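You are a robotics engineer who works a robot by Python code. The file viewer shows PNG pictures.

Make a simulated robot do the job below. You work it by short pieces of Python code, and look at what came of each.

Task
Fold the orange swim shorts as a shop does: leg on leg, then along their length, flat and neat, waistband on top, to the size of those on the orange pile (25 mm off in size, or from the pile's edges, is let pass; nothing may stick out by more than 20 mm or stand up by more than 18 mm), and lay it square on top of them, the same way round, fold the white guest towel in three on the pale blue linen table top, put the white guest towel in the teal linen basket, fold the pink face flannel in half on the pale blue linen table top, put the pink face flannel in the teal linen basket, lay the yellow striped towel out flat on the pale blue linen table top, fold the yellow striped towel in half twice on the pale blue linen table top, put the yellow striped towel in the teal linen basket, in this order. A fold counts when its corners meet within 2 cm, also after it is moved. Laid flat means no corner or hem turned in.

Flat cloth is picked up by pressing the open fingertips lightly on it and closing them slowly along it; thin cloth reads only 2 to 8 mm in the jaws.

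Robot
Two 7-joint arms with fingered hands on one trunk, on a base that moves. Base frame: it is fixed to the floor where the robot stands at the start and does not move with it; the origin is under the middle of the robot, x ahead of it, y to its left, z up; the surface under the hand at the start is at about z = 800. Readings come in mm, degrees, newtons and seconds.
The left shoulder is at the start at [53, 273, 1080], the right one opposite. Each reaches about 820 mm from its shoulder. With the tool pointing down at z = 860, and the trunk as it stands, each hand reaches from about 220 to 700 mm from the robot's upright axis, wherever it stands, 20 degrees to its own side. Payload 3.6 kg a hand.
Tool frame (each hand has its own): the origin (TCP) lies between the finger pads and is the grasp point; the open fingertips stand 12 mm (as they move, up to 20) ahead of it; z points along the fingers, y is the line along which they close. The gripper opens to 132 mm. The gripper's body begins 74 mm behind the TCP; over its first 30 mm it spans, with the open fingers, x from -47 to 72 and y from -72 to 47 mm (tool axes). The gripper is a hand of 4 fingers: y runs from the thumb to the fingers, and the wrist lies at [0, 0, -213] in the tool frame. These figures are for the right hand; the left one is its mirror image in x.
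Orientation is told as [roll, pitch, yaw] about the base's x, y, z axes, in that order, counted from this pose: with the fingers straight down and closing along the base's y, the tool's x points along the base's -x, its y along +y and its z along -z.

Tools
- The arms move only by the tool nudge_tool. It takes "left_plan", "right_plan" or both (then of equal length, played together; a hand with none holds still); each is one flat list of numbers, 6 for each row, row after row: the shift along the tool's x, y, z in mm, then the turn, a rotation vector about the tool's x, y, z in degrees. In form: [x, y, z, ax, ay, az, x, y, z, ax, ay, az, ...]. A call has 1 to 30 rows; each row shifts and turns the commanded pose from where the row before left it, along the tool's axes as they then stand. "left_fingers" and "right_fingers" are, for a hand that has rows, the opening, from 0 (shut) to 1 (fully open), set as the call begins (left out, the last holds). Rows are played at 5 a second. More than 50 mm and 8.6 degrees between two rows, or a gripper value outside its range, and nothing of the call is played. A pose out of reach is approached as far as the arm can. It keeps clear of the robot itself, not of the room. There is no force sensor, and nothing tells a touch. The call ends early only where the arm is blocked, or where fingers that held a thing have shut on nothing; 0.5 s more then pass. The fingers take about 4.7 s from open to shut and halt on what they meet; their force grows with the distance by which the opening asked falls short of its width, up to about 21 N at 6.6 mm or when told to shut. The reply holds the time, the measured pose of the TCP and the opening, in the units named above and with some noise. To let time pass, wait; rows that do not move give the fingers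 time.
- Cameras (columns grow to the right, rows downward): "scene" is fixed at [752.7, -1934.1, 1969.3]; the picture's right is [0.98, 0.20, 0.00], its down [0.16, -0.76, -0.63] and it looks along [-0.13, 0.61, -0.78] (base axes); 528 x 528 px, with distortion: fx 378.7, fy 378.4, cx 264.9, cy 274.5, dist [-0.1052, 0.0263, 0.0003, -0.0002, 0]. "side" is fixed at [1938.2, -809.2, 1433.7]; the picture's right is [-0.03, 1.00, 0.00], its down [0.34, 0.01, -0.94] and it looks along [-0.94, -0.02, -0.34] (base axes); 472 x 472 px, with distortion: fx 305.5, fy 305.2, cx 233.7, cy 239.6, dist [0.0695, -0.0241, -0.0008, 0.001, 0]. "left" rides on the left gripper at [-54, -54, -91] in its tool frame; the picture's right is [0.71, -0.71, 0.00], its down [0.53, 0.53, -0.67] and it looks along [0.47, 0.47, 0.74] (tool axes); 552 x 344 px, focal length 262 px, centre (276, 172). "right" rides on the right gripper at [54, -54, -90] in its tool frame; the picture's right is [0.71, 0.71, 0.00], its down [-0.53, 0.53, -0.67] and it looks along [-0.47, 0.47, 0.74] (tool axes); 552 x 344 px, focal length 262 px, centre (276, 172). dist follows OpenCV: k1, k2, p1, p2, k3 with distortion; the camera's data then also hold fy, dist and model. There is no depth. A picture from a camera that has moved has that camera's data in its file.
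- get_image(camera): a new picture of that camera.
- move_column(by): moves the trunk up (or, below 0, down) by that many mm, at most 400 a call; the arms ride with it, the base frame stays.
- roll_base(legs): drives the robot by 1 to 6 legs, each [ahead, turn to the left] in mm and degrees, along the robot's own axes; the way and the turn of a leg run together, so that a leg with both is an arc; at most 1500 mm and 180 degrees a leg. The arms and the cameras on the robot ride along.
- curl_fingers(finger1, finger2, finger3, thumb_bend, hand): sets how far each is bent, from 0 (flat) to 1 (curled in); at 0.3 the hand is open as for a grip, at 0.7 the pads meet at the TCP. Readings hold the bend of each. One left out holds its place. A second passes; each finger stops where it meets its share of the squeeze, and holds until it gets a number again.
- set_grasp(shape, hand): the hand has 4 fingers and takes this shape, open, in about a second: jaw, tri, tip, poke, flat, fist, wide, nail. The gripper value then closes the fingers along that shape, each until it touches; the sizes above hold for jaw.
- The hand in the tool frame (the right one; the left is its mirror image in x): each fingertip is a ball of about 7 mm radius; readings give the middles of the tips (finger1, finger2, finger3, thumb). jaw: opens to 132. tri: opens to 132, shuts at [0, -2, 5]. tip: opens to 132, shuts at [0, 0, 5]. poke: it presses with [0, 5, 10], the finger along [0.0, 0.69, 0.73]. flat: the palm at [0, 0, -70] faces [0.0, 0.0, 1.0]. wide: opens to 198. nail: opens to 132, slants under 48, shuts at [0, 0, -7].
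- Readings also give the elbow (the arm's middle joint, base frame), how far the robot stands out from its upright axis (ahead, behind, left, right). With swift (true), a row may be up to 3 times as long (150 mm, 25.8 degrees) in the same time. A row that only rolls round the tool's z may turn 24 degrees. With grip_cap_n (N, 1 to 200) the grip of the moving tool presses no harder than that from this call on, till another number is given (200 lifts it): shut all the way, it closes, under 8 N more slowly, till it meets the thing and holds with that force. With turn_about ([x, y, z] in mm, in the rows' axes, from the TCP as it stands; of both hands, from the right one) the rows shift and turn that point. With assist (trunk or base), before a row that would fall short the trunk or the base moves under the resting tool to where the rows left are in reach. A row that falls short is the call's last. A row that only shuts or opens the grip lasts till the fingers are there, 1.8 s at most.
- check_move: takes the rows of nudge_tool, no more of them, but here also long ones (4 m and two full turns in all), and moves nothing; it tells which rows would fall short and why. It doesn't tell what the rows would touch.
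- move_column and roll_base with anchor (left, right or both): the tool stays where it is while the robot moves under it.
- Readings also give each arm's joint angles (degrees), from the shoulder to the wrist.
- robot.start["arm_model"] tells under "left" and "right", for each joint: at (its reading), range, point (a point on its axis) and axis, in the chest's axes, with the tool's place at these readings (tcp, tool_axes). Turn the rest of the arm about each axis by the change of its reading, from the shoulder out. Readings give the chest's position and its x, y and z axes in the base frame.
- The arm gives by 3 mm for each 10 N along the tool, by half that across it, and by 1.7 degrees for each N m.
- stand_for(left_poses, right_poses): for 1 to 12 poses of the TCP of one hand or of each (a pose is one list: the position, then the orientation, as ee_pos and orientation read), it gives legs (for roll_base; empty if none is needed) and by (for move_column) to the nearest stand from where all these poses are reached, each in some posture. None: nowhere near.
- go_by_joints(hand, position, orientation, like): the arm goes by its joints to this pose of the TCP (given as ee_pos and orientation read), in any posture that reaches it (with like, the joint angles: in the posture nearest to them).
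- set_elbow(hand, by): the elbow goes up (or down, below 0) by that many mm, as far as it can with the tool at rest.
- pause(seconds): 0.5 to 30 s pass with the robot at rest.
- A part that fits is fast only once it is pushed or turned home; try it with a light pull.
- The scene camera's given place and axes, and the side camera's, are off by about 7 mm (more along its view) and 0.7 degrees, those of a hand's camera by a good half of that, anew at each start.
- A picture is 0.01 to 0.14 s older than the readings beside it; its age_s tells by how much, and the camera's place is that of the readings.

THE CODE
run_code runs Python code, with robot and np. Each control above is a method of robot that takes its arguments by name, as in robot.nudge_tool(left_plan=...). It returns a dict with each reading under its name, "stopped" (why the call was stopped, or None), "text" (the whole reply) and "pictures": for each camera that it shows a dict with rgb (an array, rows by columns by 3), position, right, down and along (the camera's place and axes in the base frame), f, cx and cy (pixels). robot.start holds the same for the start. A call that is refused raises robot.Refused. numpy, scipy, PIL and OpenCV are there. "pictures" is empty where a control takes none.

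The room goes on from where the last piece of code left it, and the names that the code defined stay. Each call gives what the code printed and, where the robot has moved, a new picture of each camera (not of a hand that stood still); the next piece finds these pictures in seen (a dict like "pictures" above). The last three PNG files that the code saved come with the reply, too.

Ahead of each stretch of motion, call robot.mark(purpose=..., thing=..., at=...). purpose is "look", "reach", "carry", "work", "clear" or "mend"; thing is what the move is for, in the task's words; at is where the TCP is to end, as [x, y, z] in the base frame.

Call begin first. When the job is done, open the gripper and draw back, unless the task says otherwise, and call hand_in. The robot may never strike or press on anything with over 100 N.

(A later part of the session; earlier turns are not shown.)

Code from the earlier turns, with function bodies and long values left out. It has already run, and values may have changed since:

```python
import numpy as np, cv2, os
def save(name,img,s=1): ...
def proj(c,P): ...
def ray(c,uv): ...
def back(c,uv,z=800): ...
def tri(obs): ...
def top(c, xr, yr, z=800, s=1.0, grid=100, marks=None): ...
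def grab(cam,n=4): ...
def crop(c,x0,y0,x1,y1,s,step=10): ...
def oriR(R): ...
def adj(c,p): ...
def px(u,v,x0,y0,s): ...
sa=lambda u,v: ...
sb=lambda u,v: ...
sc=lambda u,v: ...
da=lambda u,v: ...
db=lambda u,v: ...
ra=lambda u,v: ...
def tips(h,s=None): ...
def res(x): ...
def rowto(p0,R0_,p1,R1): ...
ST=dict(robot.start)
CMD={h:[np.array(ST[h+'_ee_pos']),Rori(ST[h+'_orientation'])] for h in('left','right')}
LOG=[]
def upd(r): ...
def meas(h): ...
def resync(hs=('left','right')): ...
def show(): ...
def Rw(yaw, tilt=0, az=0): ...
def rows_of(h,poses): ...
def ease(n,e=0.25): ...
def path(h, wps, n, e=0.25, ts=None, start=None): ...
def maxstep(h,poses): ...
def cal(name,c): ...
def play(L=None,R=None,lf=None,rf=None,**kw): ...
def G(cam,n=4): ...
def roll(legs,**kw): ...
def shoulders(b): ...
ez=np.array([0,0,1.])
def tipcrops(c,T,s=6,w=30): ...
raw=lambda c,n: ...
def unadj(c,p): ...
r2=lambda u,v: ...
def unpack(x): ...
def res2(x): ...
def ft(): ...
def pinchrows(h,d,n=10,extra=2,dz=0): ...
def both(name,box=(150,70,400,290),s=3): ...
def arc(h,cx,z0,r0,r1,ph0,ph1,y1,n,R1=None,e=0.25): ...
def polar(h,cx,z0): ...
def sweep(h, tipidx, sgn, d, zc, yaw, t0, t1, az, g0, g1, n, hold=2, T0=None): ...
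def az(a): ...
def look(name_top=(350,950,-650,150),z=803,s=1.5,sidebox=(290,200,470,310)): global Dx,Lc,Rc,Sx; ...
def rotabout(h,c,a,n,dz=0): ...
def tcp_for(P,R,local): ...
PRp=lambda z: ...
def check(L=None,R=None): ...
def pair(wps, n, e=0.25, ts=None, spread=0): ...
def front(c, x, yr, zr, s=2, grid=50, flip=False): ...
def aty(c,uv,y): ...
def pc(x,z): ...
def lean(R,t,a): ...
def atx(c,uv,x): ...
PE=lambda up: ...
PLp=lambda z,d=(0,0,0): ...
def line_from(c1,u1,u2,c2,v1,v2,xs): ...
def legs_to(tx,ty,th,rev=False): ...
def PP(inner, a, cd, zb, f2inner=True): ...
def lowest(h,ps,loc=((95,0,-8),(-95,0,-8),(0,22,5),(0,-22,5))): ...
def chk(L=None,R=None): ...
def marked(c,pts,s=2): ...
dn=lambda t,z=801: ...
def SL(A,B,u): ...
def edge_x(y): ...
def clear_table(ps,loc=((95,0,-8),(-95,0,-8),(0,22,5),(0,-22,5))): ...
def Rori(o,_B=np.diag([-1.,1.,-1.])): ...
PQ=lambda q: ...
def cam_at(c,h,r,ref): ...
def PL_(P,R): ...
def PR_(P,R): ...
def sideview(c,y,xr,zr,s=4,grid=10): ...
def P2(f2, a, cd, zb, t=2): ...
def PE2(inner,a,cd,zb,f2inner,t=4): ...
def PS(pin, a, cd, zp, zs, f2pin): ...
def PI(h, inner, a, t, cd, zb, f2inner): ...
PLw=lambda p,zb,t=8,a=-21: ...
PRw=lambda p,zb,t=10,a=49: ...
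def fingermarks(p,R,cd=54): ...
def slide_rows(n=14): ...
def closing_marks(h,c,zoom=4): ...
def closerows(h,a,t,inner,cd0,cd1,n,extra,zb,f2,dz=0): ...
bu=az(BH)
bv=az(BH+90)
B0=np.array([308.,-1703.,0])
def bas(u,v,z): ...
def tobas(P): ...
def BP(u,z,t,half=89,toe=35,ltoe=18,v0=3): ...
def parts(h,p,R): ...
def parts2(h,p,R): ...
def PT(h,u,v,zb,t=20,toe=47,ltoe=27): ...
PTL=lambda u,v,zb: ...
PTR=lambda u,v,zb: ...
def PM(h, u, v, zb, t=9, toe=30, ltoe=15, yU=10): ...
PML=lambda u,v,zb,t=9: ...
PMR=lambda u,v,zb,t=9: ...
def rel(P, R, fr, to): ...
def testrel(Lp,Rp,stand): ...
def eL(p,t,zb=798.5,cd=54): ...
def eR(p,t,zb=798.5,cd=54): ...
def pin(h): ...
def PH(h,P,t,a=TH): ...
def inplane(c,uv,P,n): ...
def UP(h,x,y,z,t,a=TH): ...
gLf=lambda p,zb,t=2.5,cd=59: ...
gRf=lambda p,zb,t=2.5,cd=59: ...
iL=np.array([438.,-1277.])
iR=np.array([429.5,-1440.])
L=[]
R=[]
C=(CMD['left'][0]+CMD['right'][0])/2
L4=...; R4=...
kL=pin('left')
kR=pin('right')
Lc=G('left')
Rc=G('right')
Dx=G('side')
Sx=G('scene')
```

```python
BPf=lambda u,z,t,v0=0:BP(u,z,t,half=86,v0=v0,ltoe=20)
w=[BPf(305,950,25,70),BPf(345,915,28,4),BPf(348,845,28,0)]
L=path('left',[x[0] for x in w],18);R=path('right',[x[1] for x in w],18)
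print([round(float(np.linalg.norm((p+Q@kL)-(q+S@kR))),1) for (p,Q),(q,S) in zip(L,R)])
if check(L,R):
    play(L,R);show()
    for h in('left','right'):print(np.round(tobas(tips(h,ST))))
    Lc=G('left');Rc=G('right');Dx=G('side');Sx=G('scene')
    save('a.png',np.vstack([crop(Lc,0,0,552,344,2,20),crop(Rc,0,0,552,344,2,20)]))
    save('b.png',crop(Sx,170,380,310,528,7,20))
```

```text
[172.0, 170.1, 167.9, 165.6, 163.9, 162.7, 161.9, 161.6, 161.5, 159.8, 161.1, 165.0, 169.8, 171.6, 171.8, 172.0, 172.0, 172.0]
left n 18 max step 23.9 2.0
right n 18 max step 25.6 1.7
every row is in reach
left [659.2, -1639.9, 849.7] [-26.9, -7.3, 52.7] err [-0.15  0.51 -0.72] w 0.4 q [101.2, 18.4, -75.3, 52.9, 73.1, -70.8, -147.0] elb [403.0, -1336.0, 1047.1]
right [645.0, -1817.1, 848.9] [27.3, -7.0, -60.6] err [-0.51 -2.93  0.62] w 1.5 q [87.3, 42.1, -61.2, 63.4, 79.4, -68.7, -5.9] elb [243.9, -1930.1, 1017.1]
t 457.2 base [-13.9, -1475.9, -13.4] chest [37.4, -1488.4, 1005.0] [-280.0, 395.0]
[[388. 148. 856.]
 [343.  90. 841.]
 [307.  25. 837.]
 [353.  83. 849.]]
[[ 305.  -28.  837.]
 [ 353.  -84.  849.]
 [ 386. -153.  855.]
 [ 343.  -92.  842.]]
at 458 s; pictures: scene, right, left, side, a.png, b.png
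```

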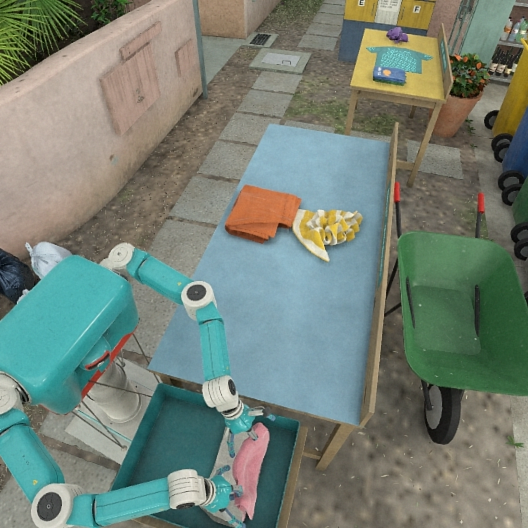

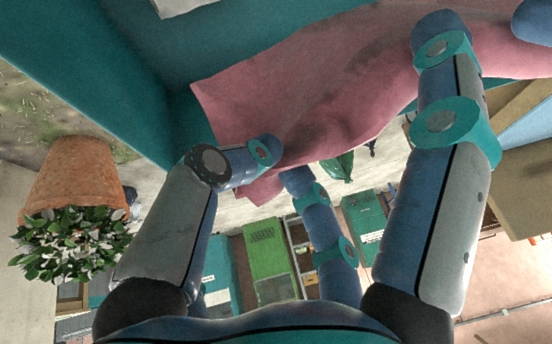

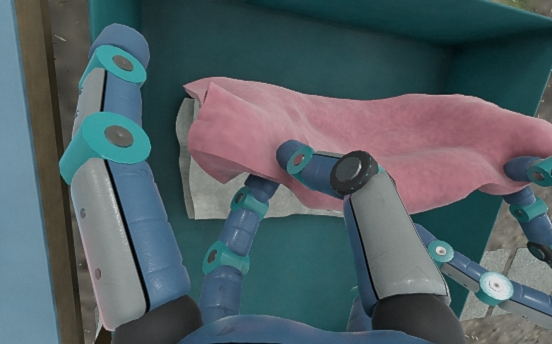

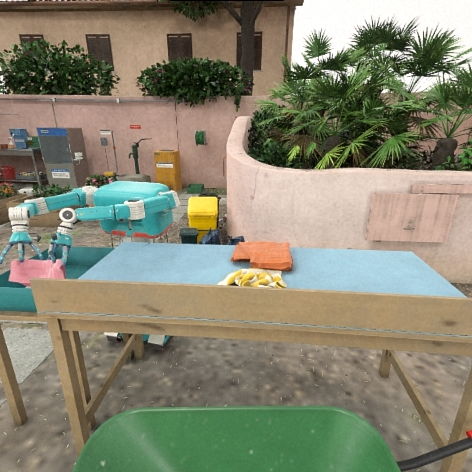

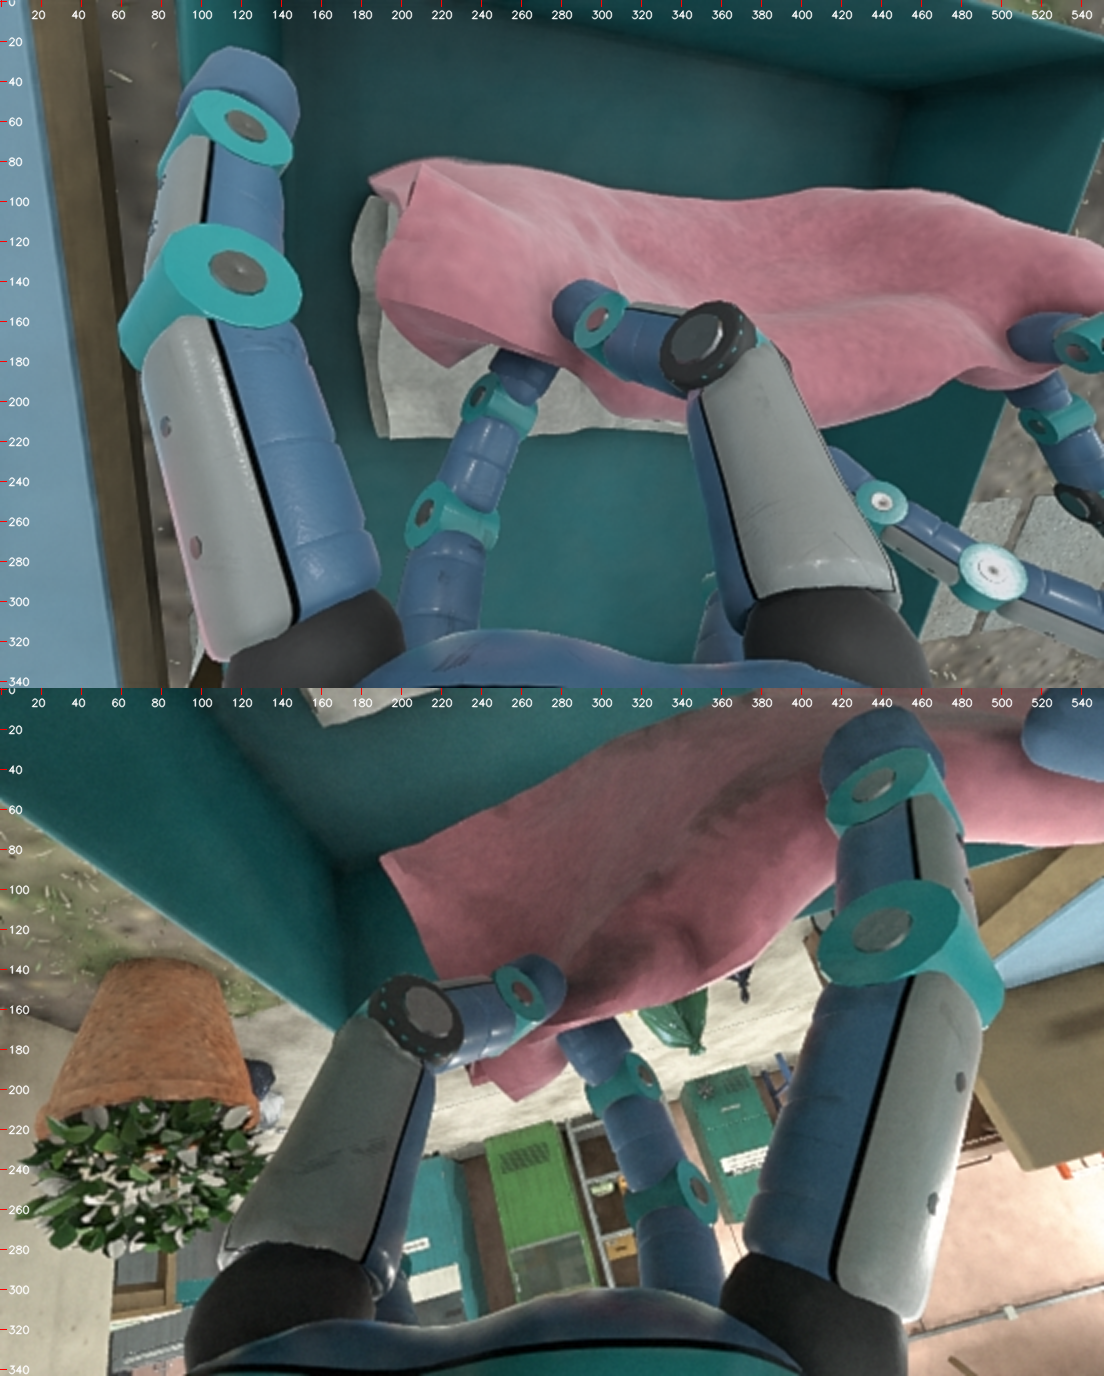

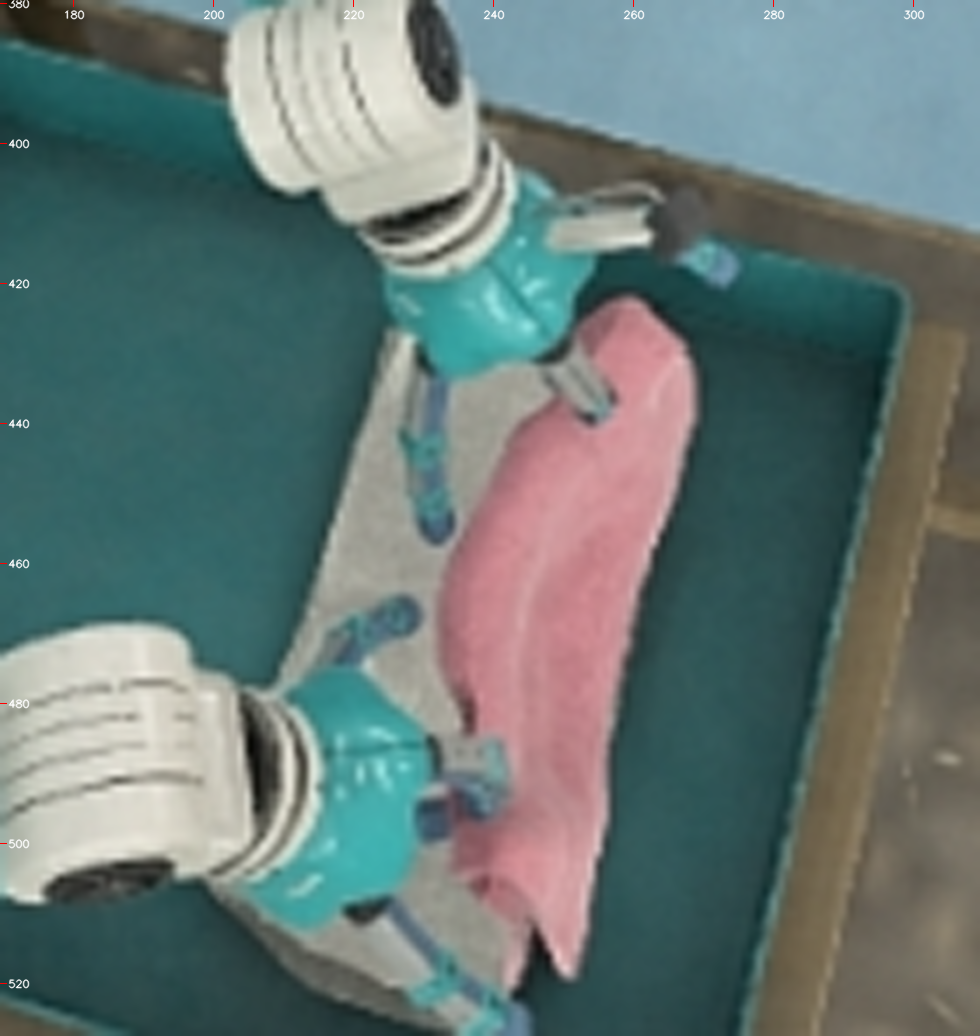

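```python
show();print(kL,kR,pin('left'),pin('right'))
print({k:v for k,v in ST.items() if 'bend' in k or 'finger' in k})
cl=G('left');cr=G('right');cs=G('scene');cd_=G('side')
save('a.png',np.vstack([cl['rgb'],cr['rgb']]),1.6)
save('b.png',cs['rgb'],2);save('c.png',cd_['rgb'],2)
```

```text
left [659.2, -1639.9, 849.7] [-26.9, -7.3, 52.7] err [-0.15  0.51 -0.72] w 0.4 q [101.2, 18.4, -75.3, 52.9, 73.1, -70.8, -147.0] elb [403.0, -1336.0, 1047.1]
right [645.0, -1817.1, 848.9] [27.3, -7.0, -60.6] err [-0.51 -2.93  0.62] w 1.5 q [87.3, 42.1, -61.2, 63.4, 79.4, -68.7, -5.9] elb [243.9, -1930.1, 1017.1]
t 457.2 base [-13.9, -1475.9, -13.4] chest [37.4, -1488.4, 1005.0] [-280.0, 395.0]
[0.   1.05 5.6 ] [0.   2.2  4.85] [-0.2   0.75  5.2 ] [0.6  2.65 5.2 ]
{'left_bend': [0.28, 0.69, 0.28, 0.7], 'left_fingertips': [[-74.6, -0.2, 3.4], [-0.1, 8.2, 6.0], [74.3, -0.3, 4.0], [-0.3, -6.7, 4.4]], 'right_bend': [0.28, 0.68, 0.28, 0.7], 'right_fingertips': [[75.3, 0.5, 3.5], [0.7, 10.0, 5.0], [-75.4, -0.4, 3.6], [0.5, -4.7, 5.4]]}
at 458 s; pictures: a.png, b.png, c.png
```

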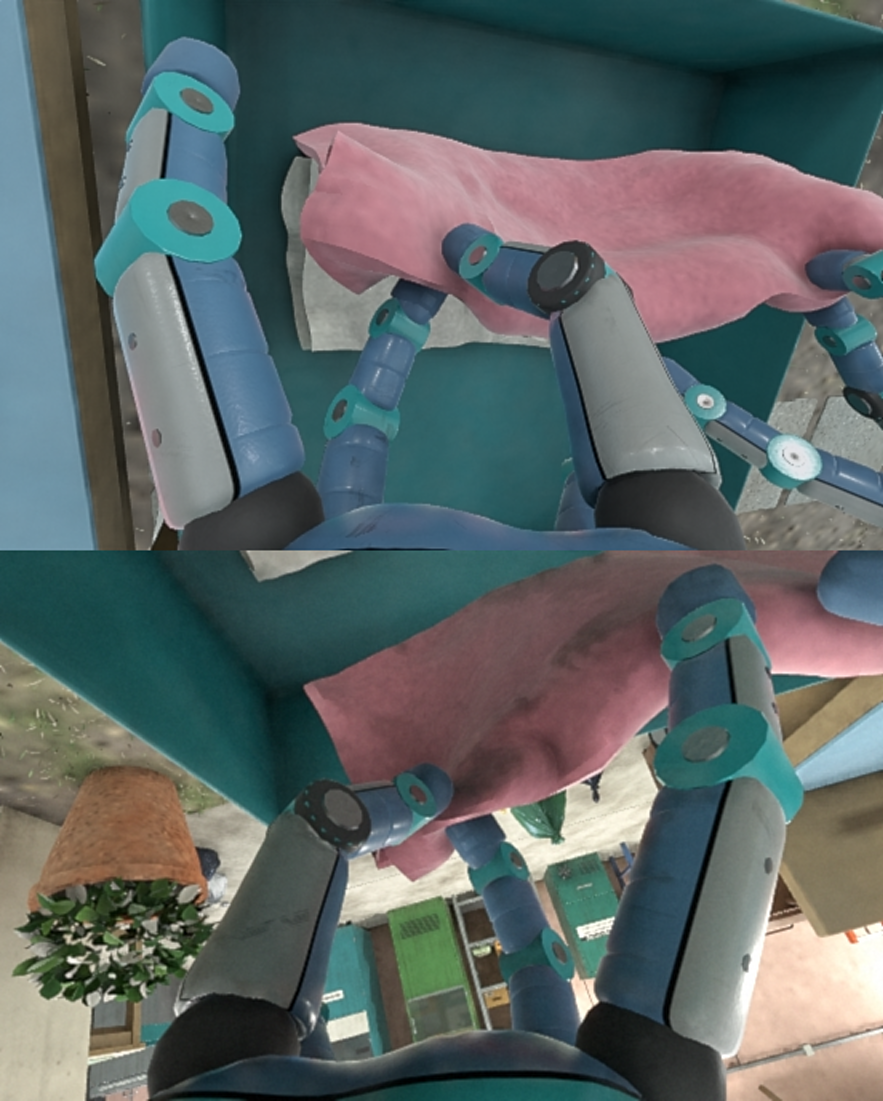

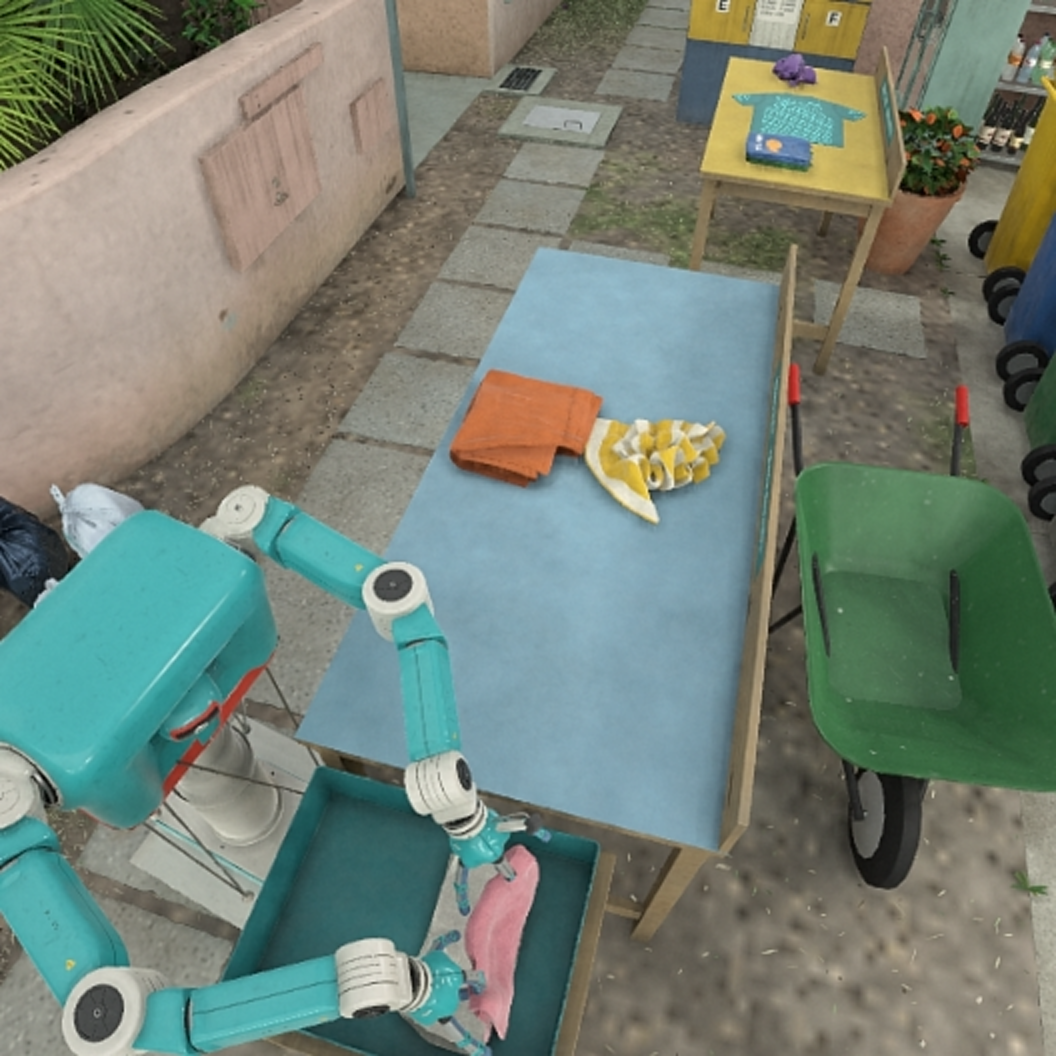

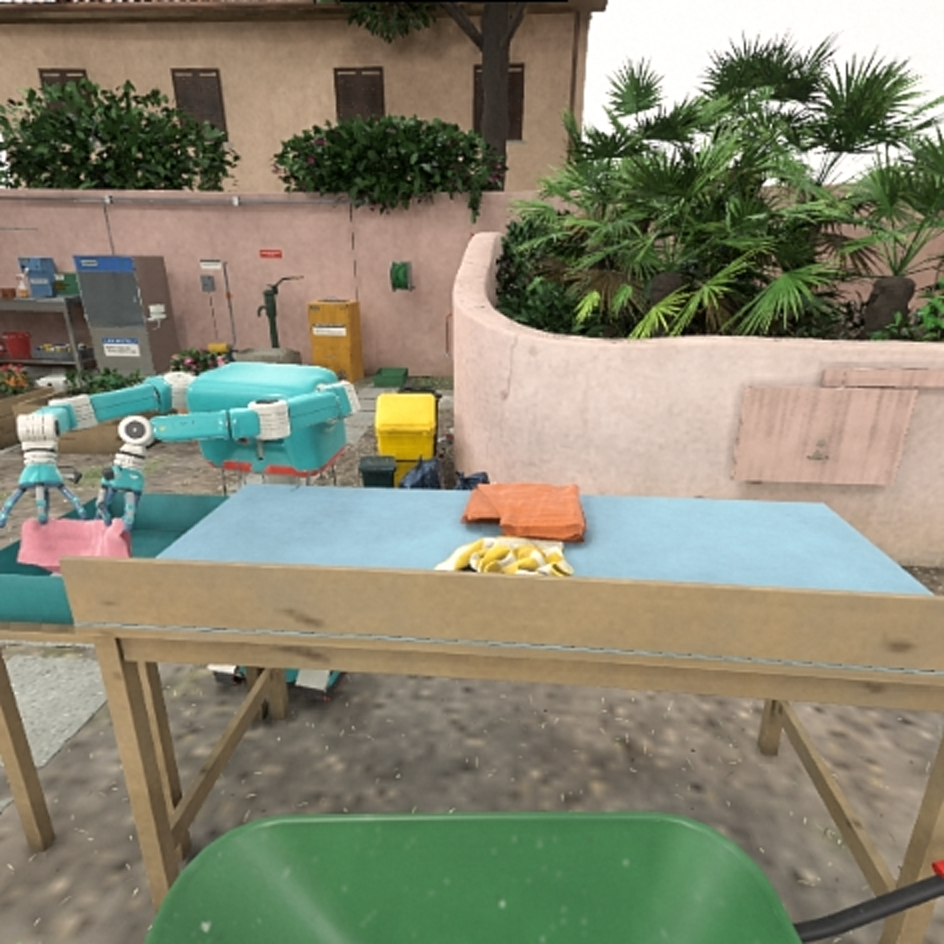

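```python
W=[BPf(340,805,28),BPf(320,772,27)]
L=path('left',[w[0] for w in W],8,e=0.3);R=path('right',[w[1] for w in W],8,e=0.3)
if check(L,R):
    robot.mark(purpose='carry',thing='pink face flannel',at=[float(v) for v in BPf(256,703,22)[1][0]])
    play(L,R);show()
    cl=G('left');cr=G('right');cs=G('scene')
    save('a.png',np.vstack([cl['rgb'],cr['rgb']]),1.6)
    save('b.png',crop(cs,150,380,330,528,5,20))
```

```text
left n 8 max step 11.9 0.3
right n 8 max step 11.9 0.3
every row is in reach
left [630.9, -1637.7, 776.0] [-26.0, -6.9, 52.6] err [-0.6   0.85 -1.45] w 0.4 q [94.4, 18.7, -78.1, 61.1, 67.1, -67.7, -138.6] elb [408.0, -1322.9, 1009.0]
right [617.3, -1815.1, 775.1] [26.2, -6.6, -60.3] err [-0.33 -2.85 -0.26] w 1.5 q [78.9, 44.0, -62.4, 71.9, 74.3, -64.0, -1.0] elb [228.0, -1949.1, 978.0]
t 459.7 base [-13.9, -1475.9, -13.4] chest [37.4, -1488.3, 1005.0] [-280.0, 395.0]
at 460 s; pictures: scene, right, left, side, a.png, b.png
```

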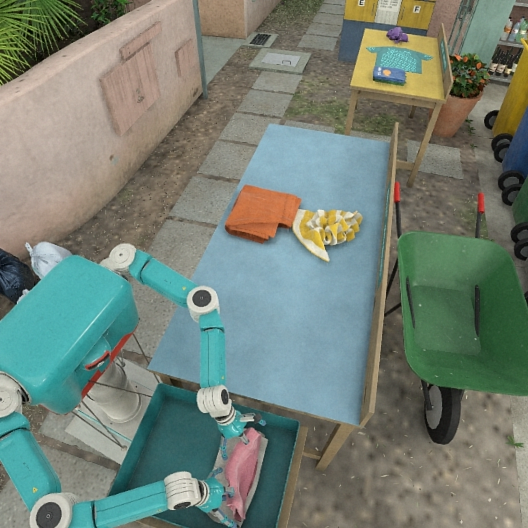

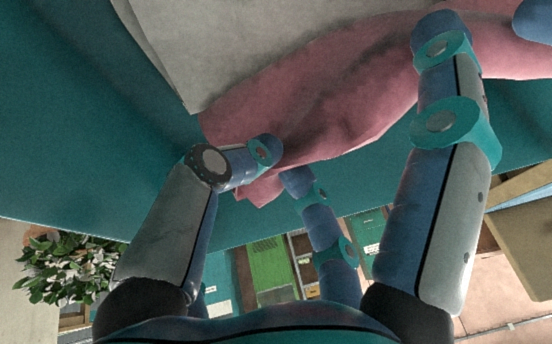

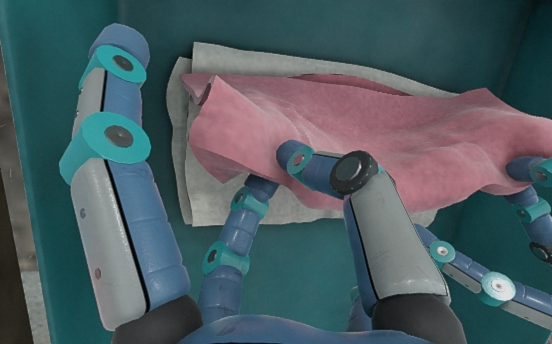

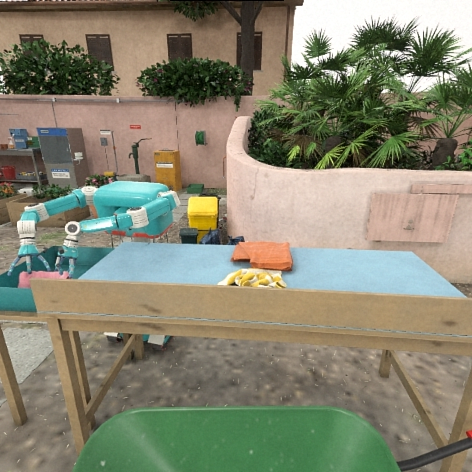

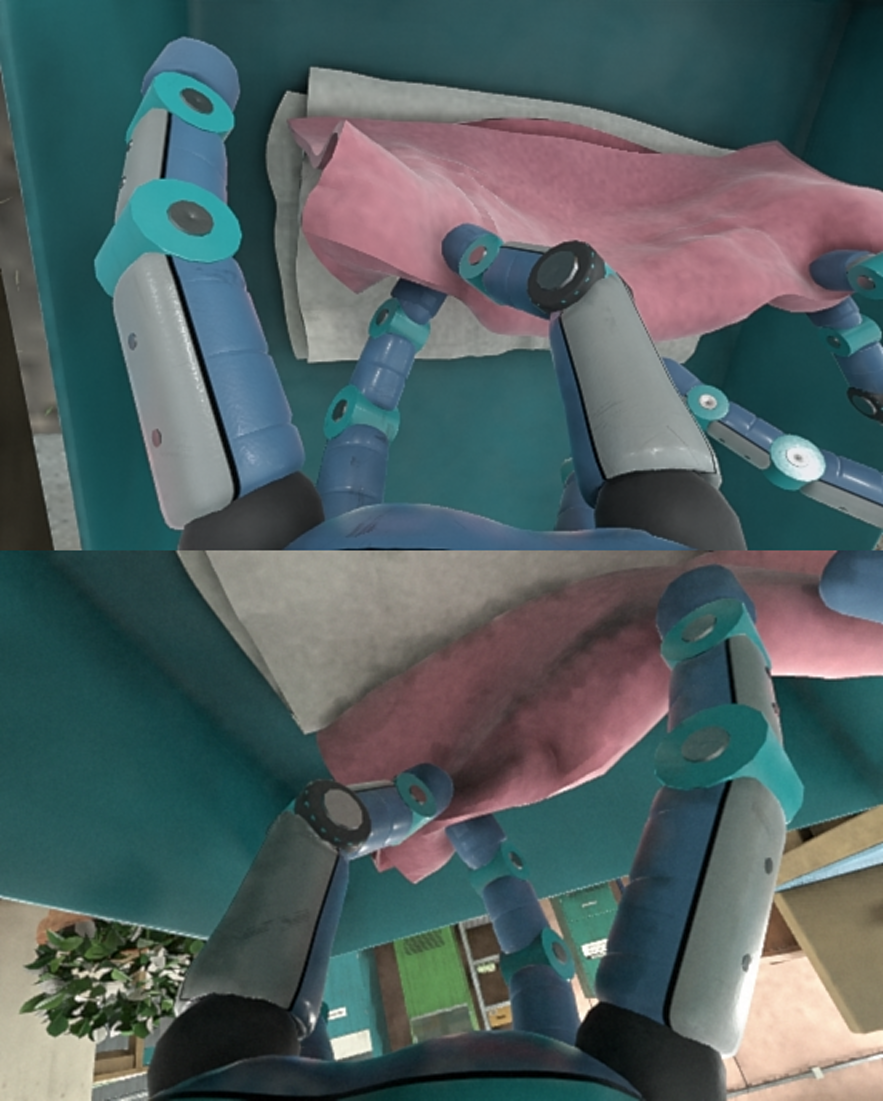

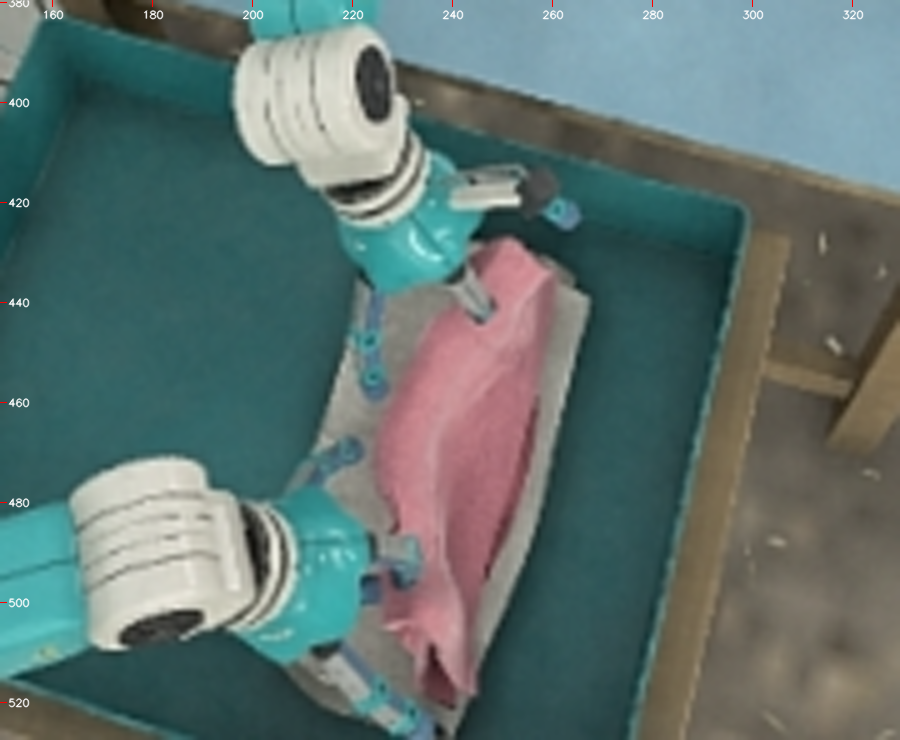

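```python
for nm,uv in (('lower L corner',(182,74)),('upper mid',(350,88)),('lower mid',(345,75)),('R corner',(486,88)),('white far L',(193,42)),('white near L',(190,226)),('white near R',(430,222))):
    print(nm,np.round(tobas(back(cl,uv,683))))
print(np.round(tobas(back(cr,(199,115),683))),np.round(tobas(back(cr,(191,114),678))))
for u in (250,240):
    p=BPf(u,703,22);print(parts2('left',*p[0]));print(parts2('right',*p[1]))
save('a.png',crop(cl,150,30,400,240,4,20))
```

```text
lower L corner [356. 139. 683.]
upper mid [363.  11. 683.]
lower mid [372.  17. 683.]
R corner [ 379. -125.  683.]
white far L [378. 132. 683.]
white near L [239. 131. 683.]
white near R [ 242. -111.  683.]
[ 381. -144.  683.] [ 383. -152.  678.]
{'f1': [292.0, 147.0, 713.0], 'f2': [245.0, 90.0, 700.0], 'f3': [209.0, 24.0, 698.0], 'th': [256.0, 82.0, 707.0], 'cam': [288.0, 113.0, 817.0], 'body': [223.0, 96.0, 777.0], 'body2': [209.0, 101.0, 814.0], 'wr': [174.0, 113.0, 906.0]}
{'f1': [206.0, -25.0, 696.0], 'f2': [256.0, -81.0, 706.0], 'f3': [290.0, -150.0, 711.0], 'th': [245.0, -89.0, 700.0], 'cam': [144.0, -84.0, 765.0], 'body': [221.0, -97.0, 775.0], 'body2': [207.0, -102.0, 812.0], 'wr': [172.0, -115.0, 904.0]}
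{'f1': [282.0, 147.0, 713.0], 'f2': [235.0, 90.0, 700.0], 'f3': [199.0, 24.0, 698.0], 'th': [246.0, 82.0, 707.0], 'cam': [278.0, 113.0, 817.0], 'body': [213.0, 96.0, 777.0], 'body2': [199.0, 101.0, 814.0], 'wr': [164.0, 113.0, 906.0]}
{'f1': [196.0, -25.0, 696.0], 'f2': [246.0, -81.0, 706.0], 'f3': [280.0, -150.0, 711.0], 'th': [235.0, -89.0, 700.0], 'cam': [134.0, -84.0, 765.0], 'body': [211.0, -97.0, 775.0], 'body2': [197.0, -102.0, 812.0], 'wr': [162.0, -115.0, 904.0]}
at 460 s; pictures: a.png
```

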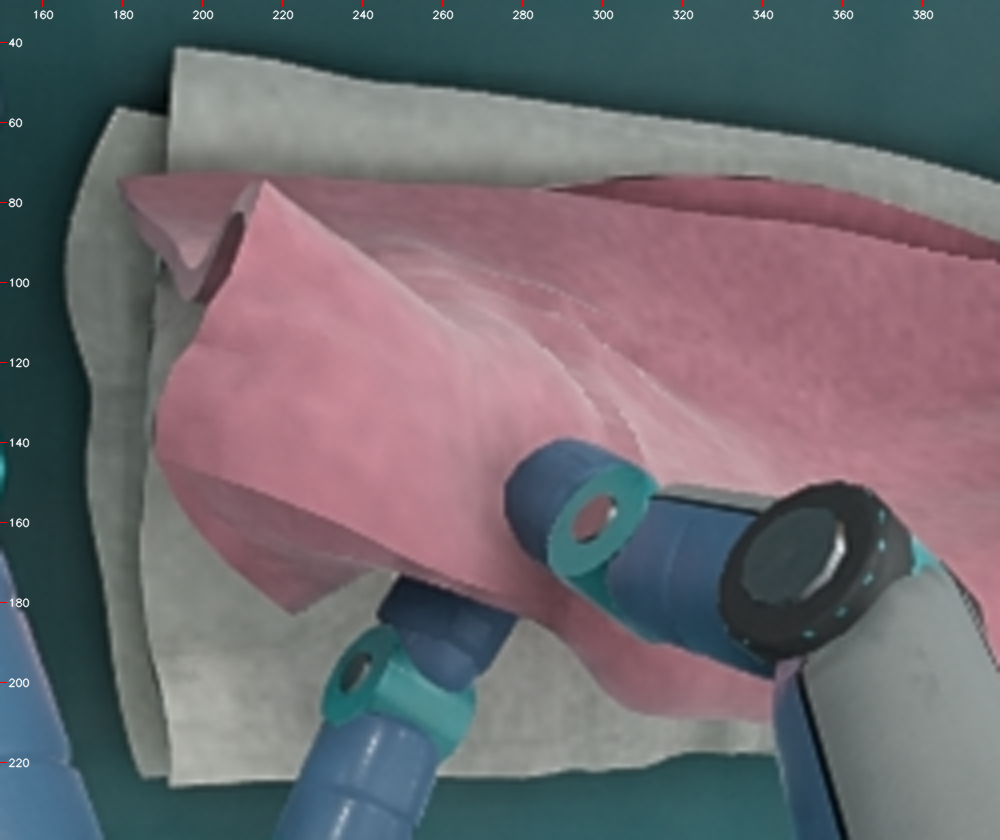

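```python
W=[BPf(292,742,25),BPf(264,715,23),BPf(246,703,22)]
L=path('left',[w[0] for w in W],11,e=0.3);R=path('right',[w[1] for w in W],11,e=0.3)
if check(L,R):
    play(L,R);show()
    cl=G('left');cr=G('right');cs=G('scene')
    save('a.png',np.vstack([cl['rgb'],cr['rgb']]),1.6)
    save('b.png',crop(cs,150,380,330,528,5,20))
```

```text
left n 11 max step 11.0 0.6
right n 11 max step 11.0 0.6
every row is in reach
left [557.3, -1632.8, 707.8] [-21.2, -5.6, 52.0] err [-0.81  0.91 -0.77] w 0.4 q [89.3, 18.5, -82.7, 73.0, 64.0, -68.8, -126.6] elb [408.0, -1314.9, 979.1]
right [543.1, -1810.0, 707.3] [21.3, -5.5, -59.9] err [-1.   -2.87  0.6 ] w 1.5 q [71.1, 49.7, -66.5, 88.0, 68.8, -63.2, 9.7] elb [195.2, -1979.8, 952.1]
t 462.8 base [-13.9, -1475.9, -13.4] chest [37.3, -1488.3, 1005.8] [-280.0, 395.0]
at 463 s; pictures: scene, right, left, side, a.png, b.png
```

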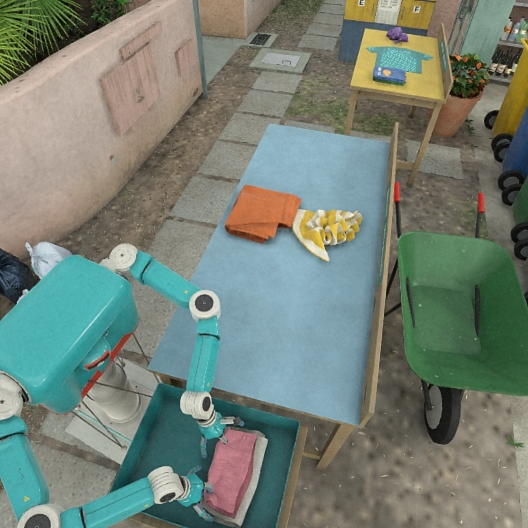

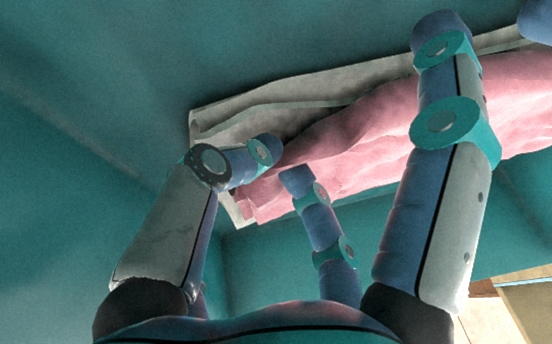

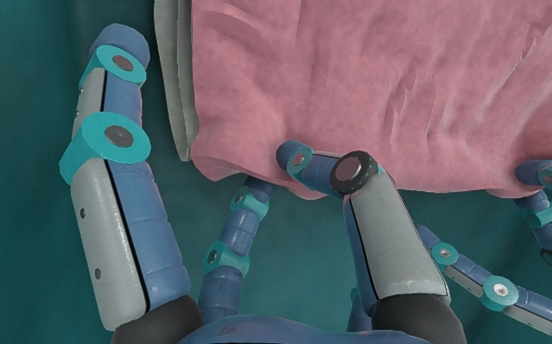

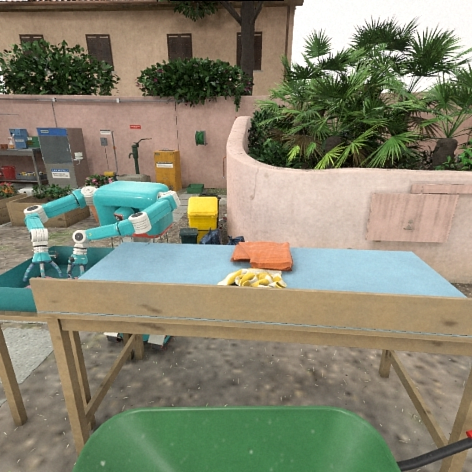

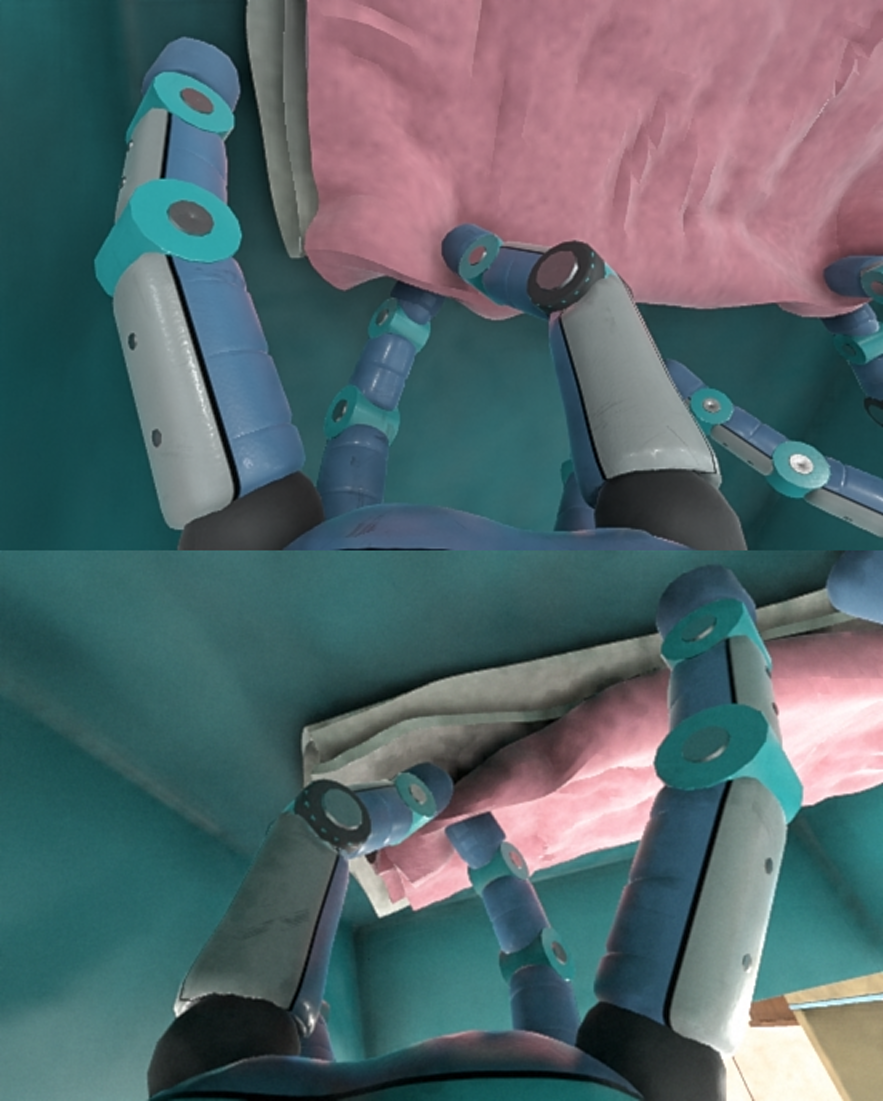

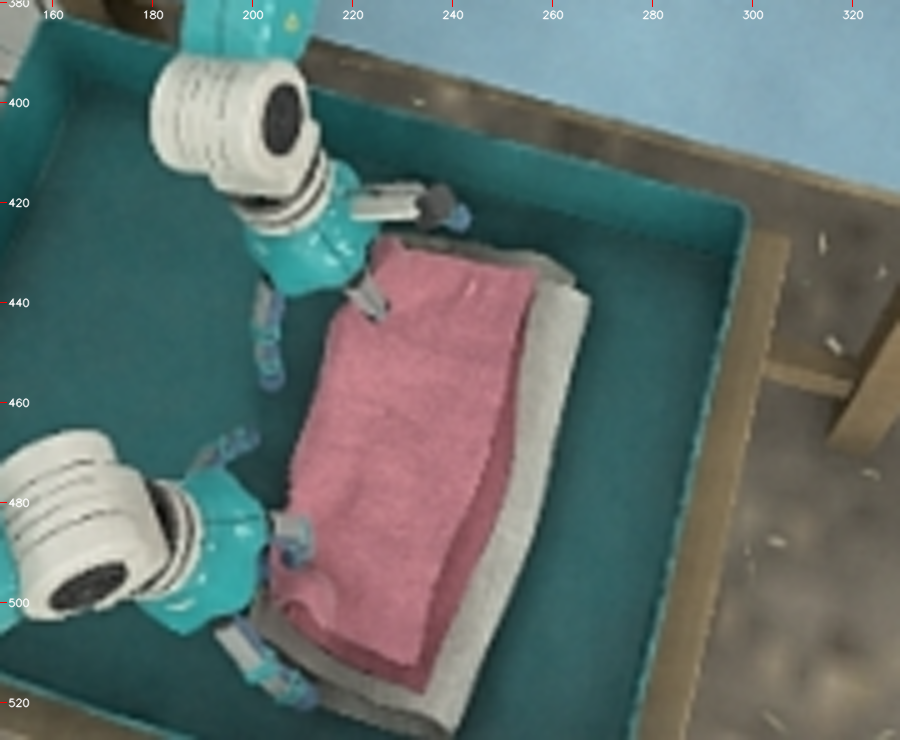

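```python
cs=G('scene',12);cr=G('right',8);cl=G('left',8)
def btop(c,ur,vr,z,s=3,grid=20):
    us=np.arange(ur[1],ur[0],-1/s);vs=np.arange(vr[1],vr[0],-1/s)
    U,V=np.meshgrid(us,vs,indexing='ij')
    P=B0+U[...,None]*bu+V[...,None]*bv+ez*z
    P[...,2]=z
    uv=proj(c,P).astype(np.float32);im=cv2.remap(c['rgb'],uv[...,0],uv[...,1],cv2.INTER_CUBIC);ov=im.copy()
    for u in range(-(-ur[0]//grid)*grid,ur[1],grid):
        r=int((ur[1]-u)*s);cv2.line(ov,(0,r),(9999,r),(0,0,0),1);cv2.putText(im,str(u),(2,r-2),0,.4,(255,255,0),1,cv2.LINE_AA)
    for v in range(-(-vr[0]//grid)*grid,vr[1],grid):
        r=int((vr[1]-v)*s);cv2.line(ov,(r,0),(r,9999),(0,0,0),1);cv2.putText(im,str(v),(r+2,12),0,.35,(255,255,0),1,cv2.LINE_AA)
    return cv2.addWeighted(im,.88,ov,.12,0)
save('a.png',btop(cs,(180,420),(-180,180),688))
save('b.png',crop(cr,190,130,340,250,6,10))
```

```text
at 463 s; pictures: a.png, b.png
```

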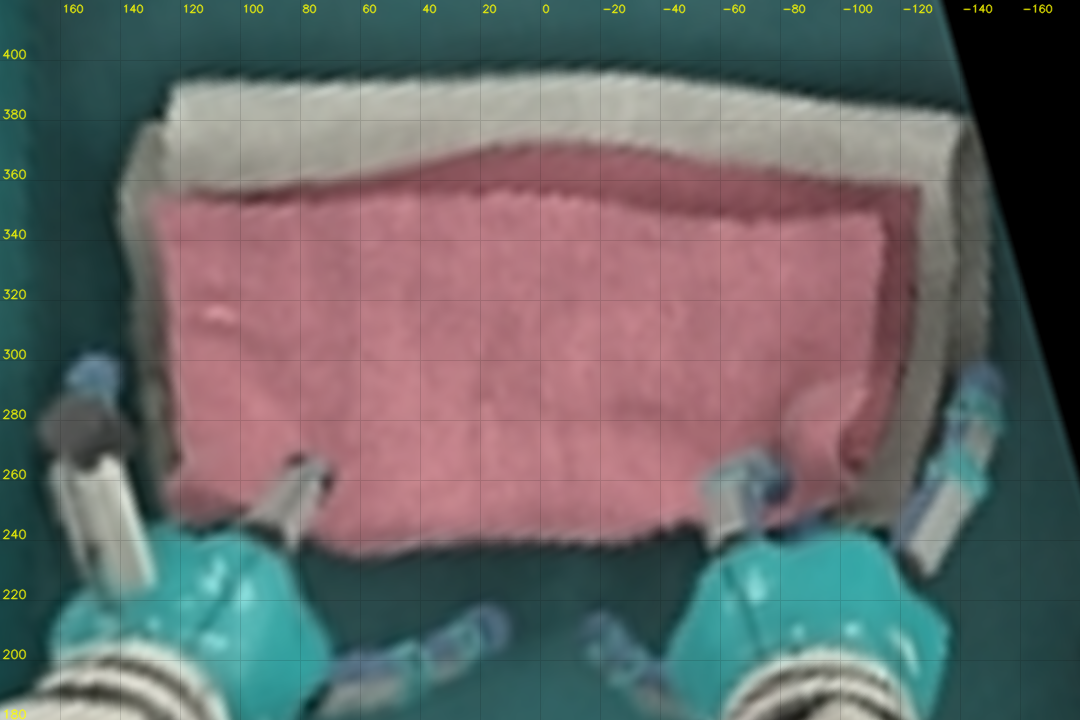

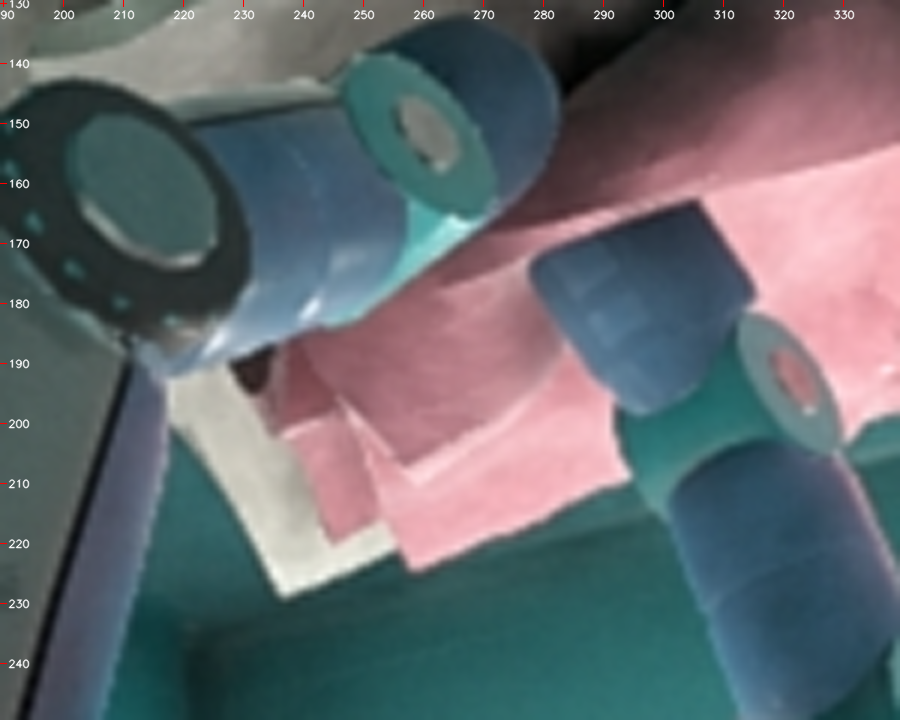

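```python
a=proj(cs,bas(349,-114,688));b=proj(cs,bas(359,-126.5,688))
A,ra=tri([(cs,a),(cr,(257.8,224.5))]);B,rb=tri([(cs,b),(cr,(244.3,220))])
print(tobas(A),ra,tobas(B),rb,np.linalg.norm(A-B))
w=proj(cs,bas(382,-139,688));Wc,rw=tri([(cs,w),(cr,(237,229))]);print(tobas(Wc),rw)
print(ST['left_bend'],ST['right_bend'])
print([ (k,LOG[k].get('left_bend'),LOG[k].get('left_fingertips')) for k in range(len(LOG)) if LOG[k].get('left_bend') and 0.5<LOG[k]['left_bend'][1]<0.6 and LOG[k]['left_bend'][3]>0.66][-3:])
```

```text
[ 349.32 -117.93  698.14] [3.3, 3.3] [ 358.24 -130.15  688.56] [3.7, 3.7] 17.91371385606993
[ 381.   -142.85  687.69] [4.0, 4.0]
[0.28, 0.69, 0.28, 0.7] [0.28, 0.68, 0.28, 0.7]
[(128, [0.28, 0.57, 0.28, 0.68], [[-75.2, 0.1, 4.1], [0.3, 27.5, 5.2], [75.2, 0.5, 3.6], [0.0, -9.5, 5.7]]), (129, [0.28, 0.56, 0.28, 0.68], [[-75.2, 0.1, 4.1], [0.2, 29.8, 4.7], [75.2, 0.5, 3.6], [0.0, -9.5, 5.7]]), (130, [0.28, 0.56, 0.28, 0.68], [[-75.2, 0.1, 4.1], [0.2, 29.8, 4.7], [75.2, 0.5, 3.6], [0.0, -9.5, 5.7]])]
at 463 s; pictures: none, as the robot has not moved
```

```python
robot.mark(purpose='clear',thing='pink face flannel',at=[float(v) for v in BPf(215,800,15)[1][0]])
upd(robot.curl_fingers(hand='right',finger2=0.67,thumb_bend=0.53))
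upd(robot.curl_fingers(hand='left',finger2=0.54,thumb_bend=0.69))
show();print(ST['left_bend'],ST['right_bend']);print(tobas(tips('left',ST)).round());print(tobas(tips('right',ST)).round())
cs=G('scene',8);cr=G('right',4);cl=G('left',4)
save('a.png',btop(cs,(180,420),(-180,180),688))
save('b.png',np.vstack([cl['rgb'],cr['rgb']]),1.6)
```

```text
left [557.4, -1632.7, 708.0] [-21.2, -5.5, 52.0] err [-0.71  1.01 -0.57] w 60.4 q [89.3, 18.5, -82.6, 73.0, 64.0, -68.8, -126.6] elb [408.0, -1314.9, 979.1]
right [543.2, -1809.9, 707.6] [21.3, -5.5, -59.8] err [-0.9  -2.77  0.9 ] w 67.7 q [71.1, 49.7, -66.5, 88.0, 68.8, -63.3, 9.7] elb [195.2, -1979.8, 952.1]
t 465.3 base [-13.9, -1475.9, -13.4] chest [37.2, -1488.4, 1005.8] [-280.0, 395.0]
[0.28, 0.57, 0.28, 0.69] [0.28, 0.67, 0.28, 0.53]
[[287. 148. 712.]
 [225. 102. 693.]
 [204.  25. 697.]
 [252.  82. 706.]]
[[ 202.  -28.  697.]
 [ 253.  -83.  708.]
 [ 285. -153.  711.]
 [ 218. -110.  691.]]
at 466 s; pictures: scene, right, left, side, a.png, b.png
```

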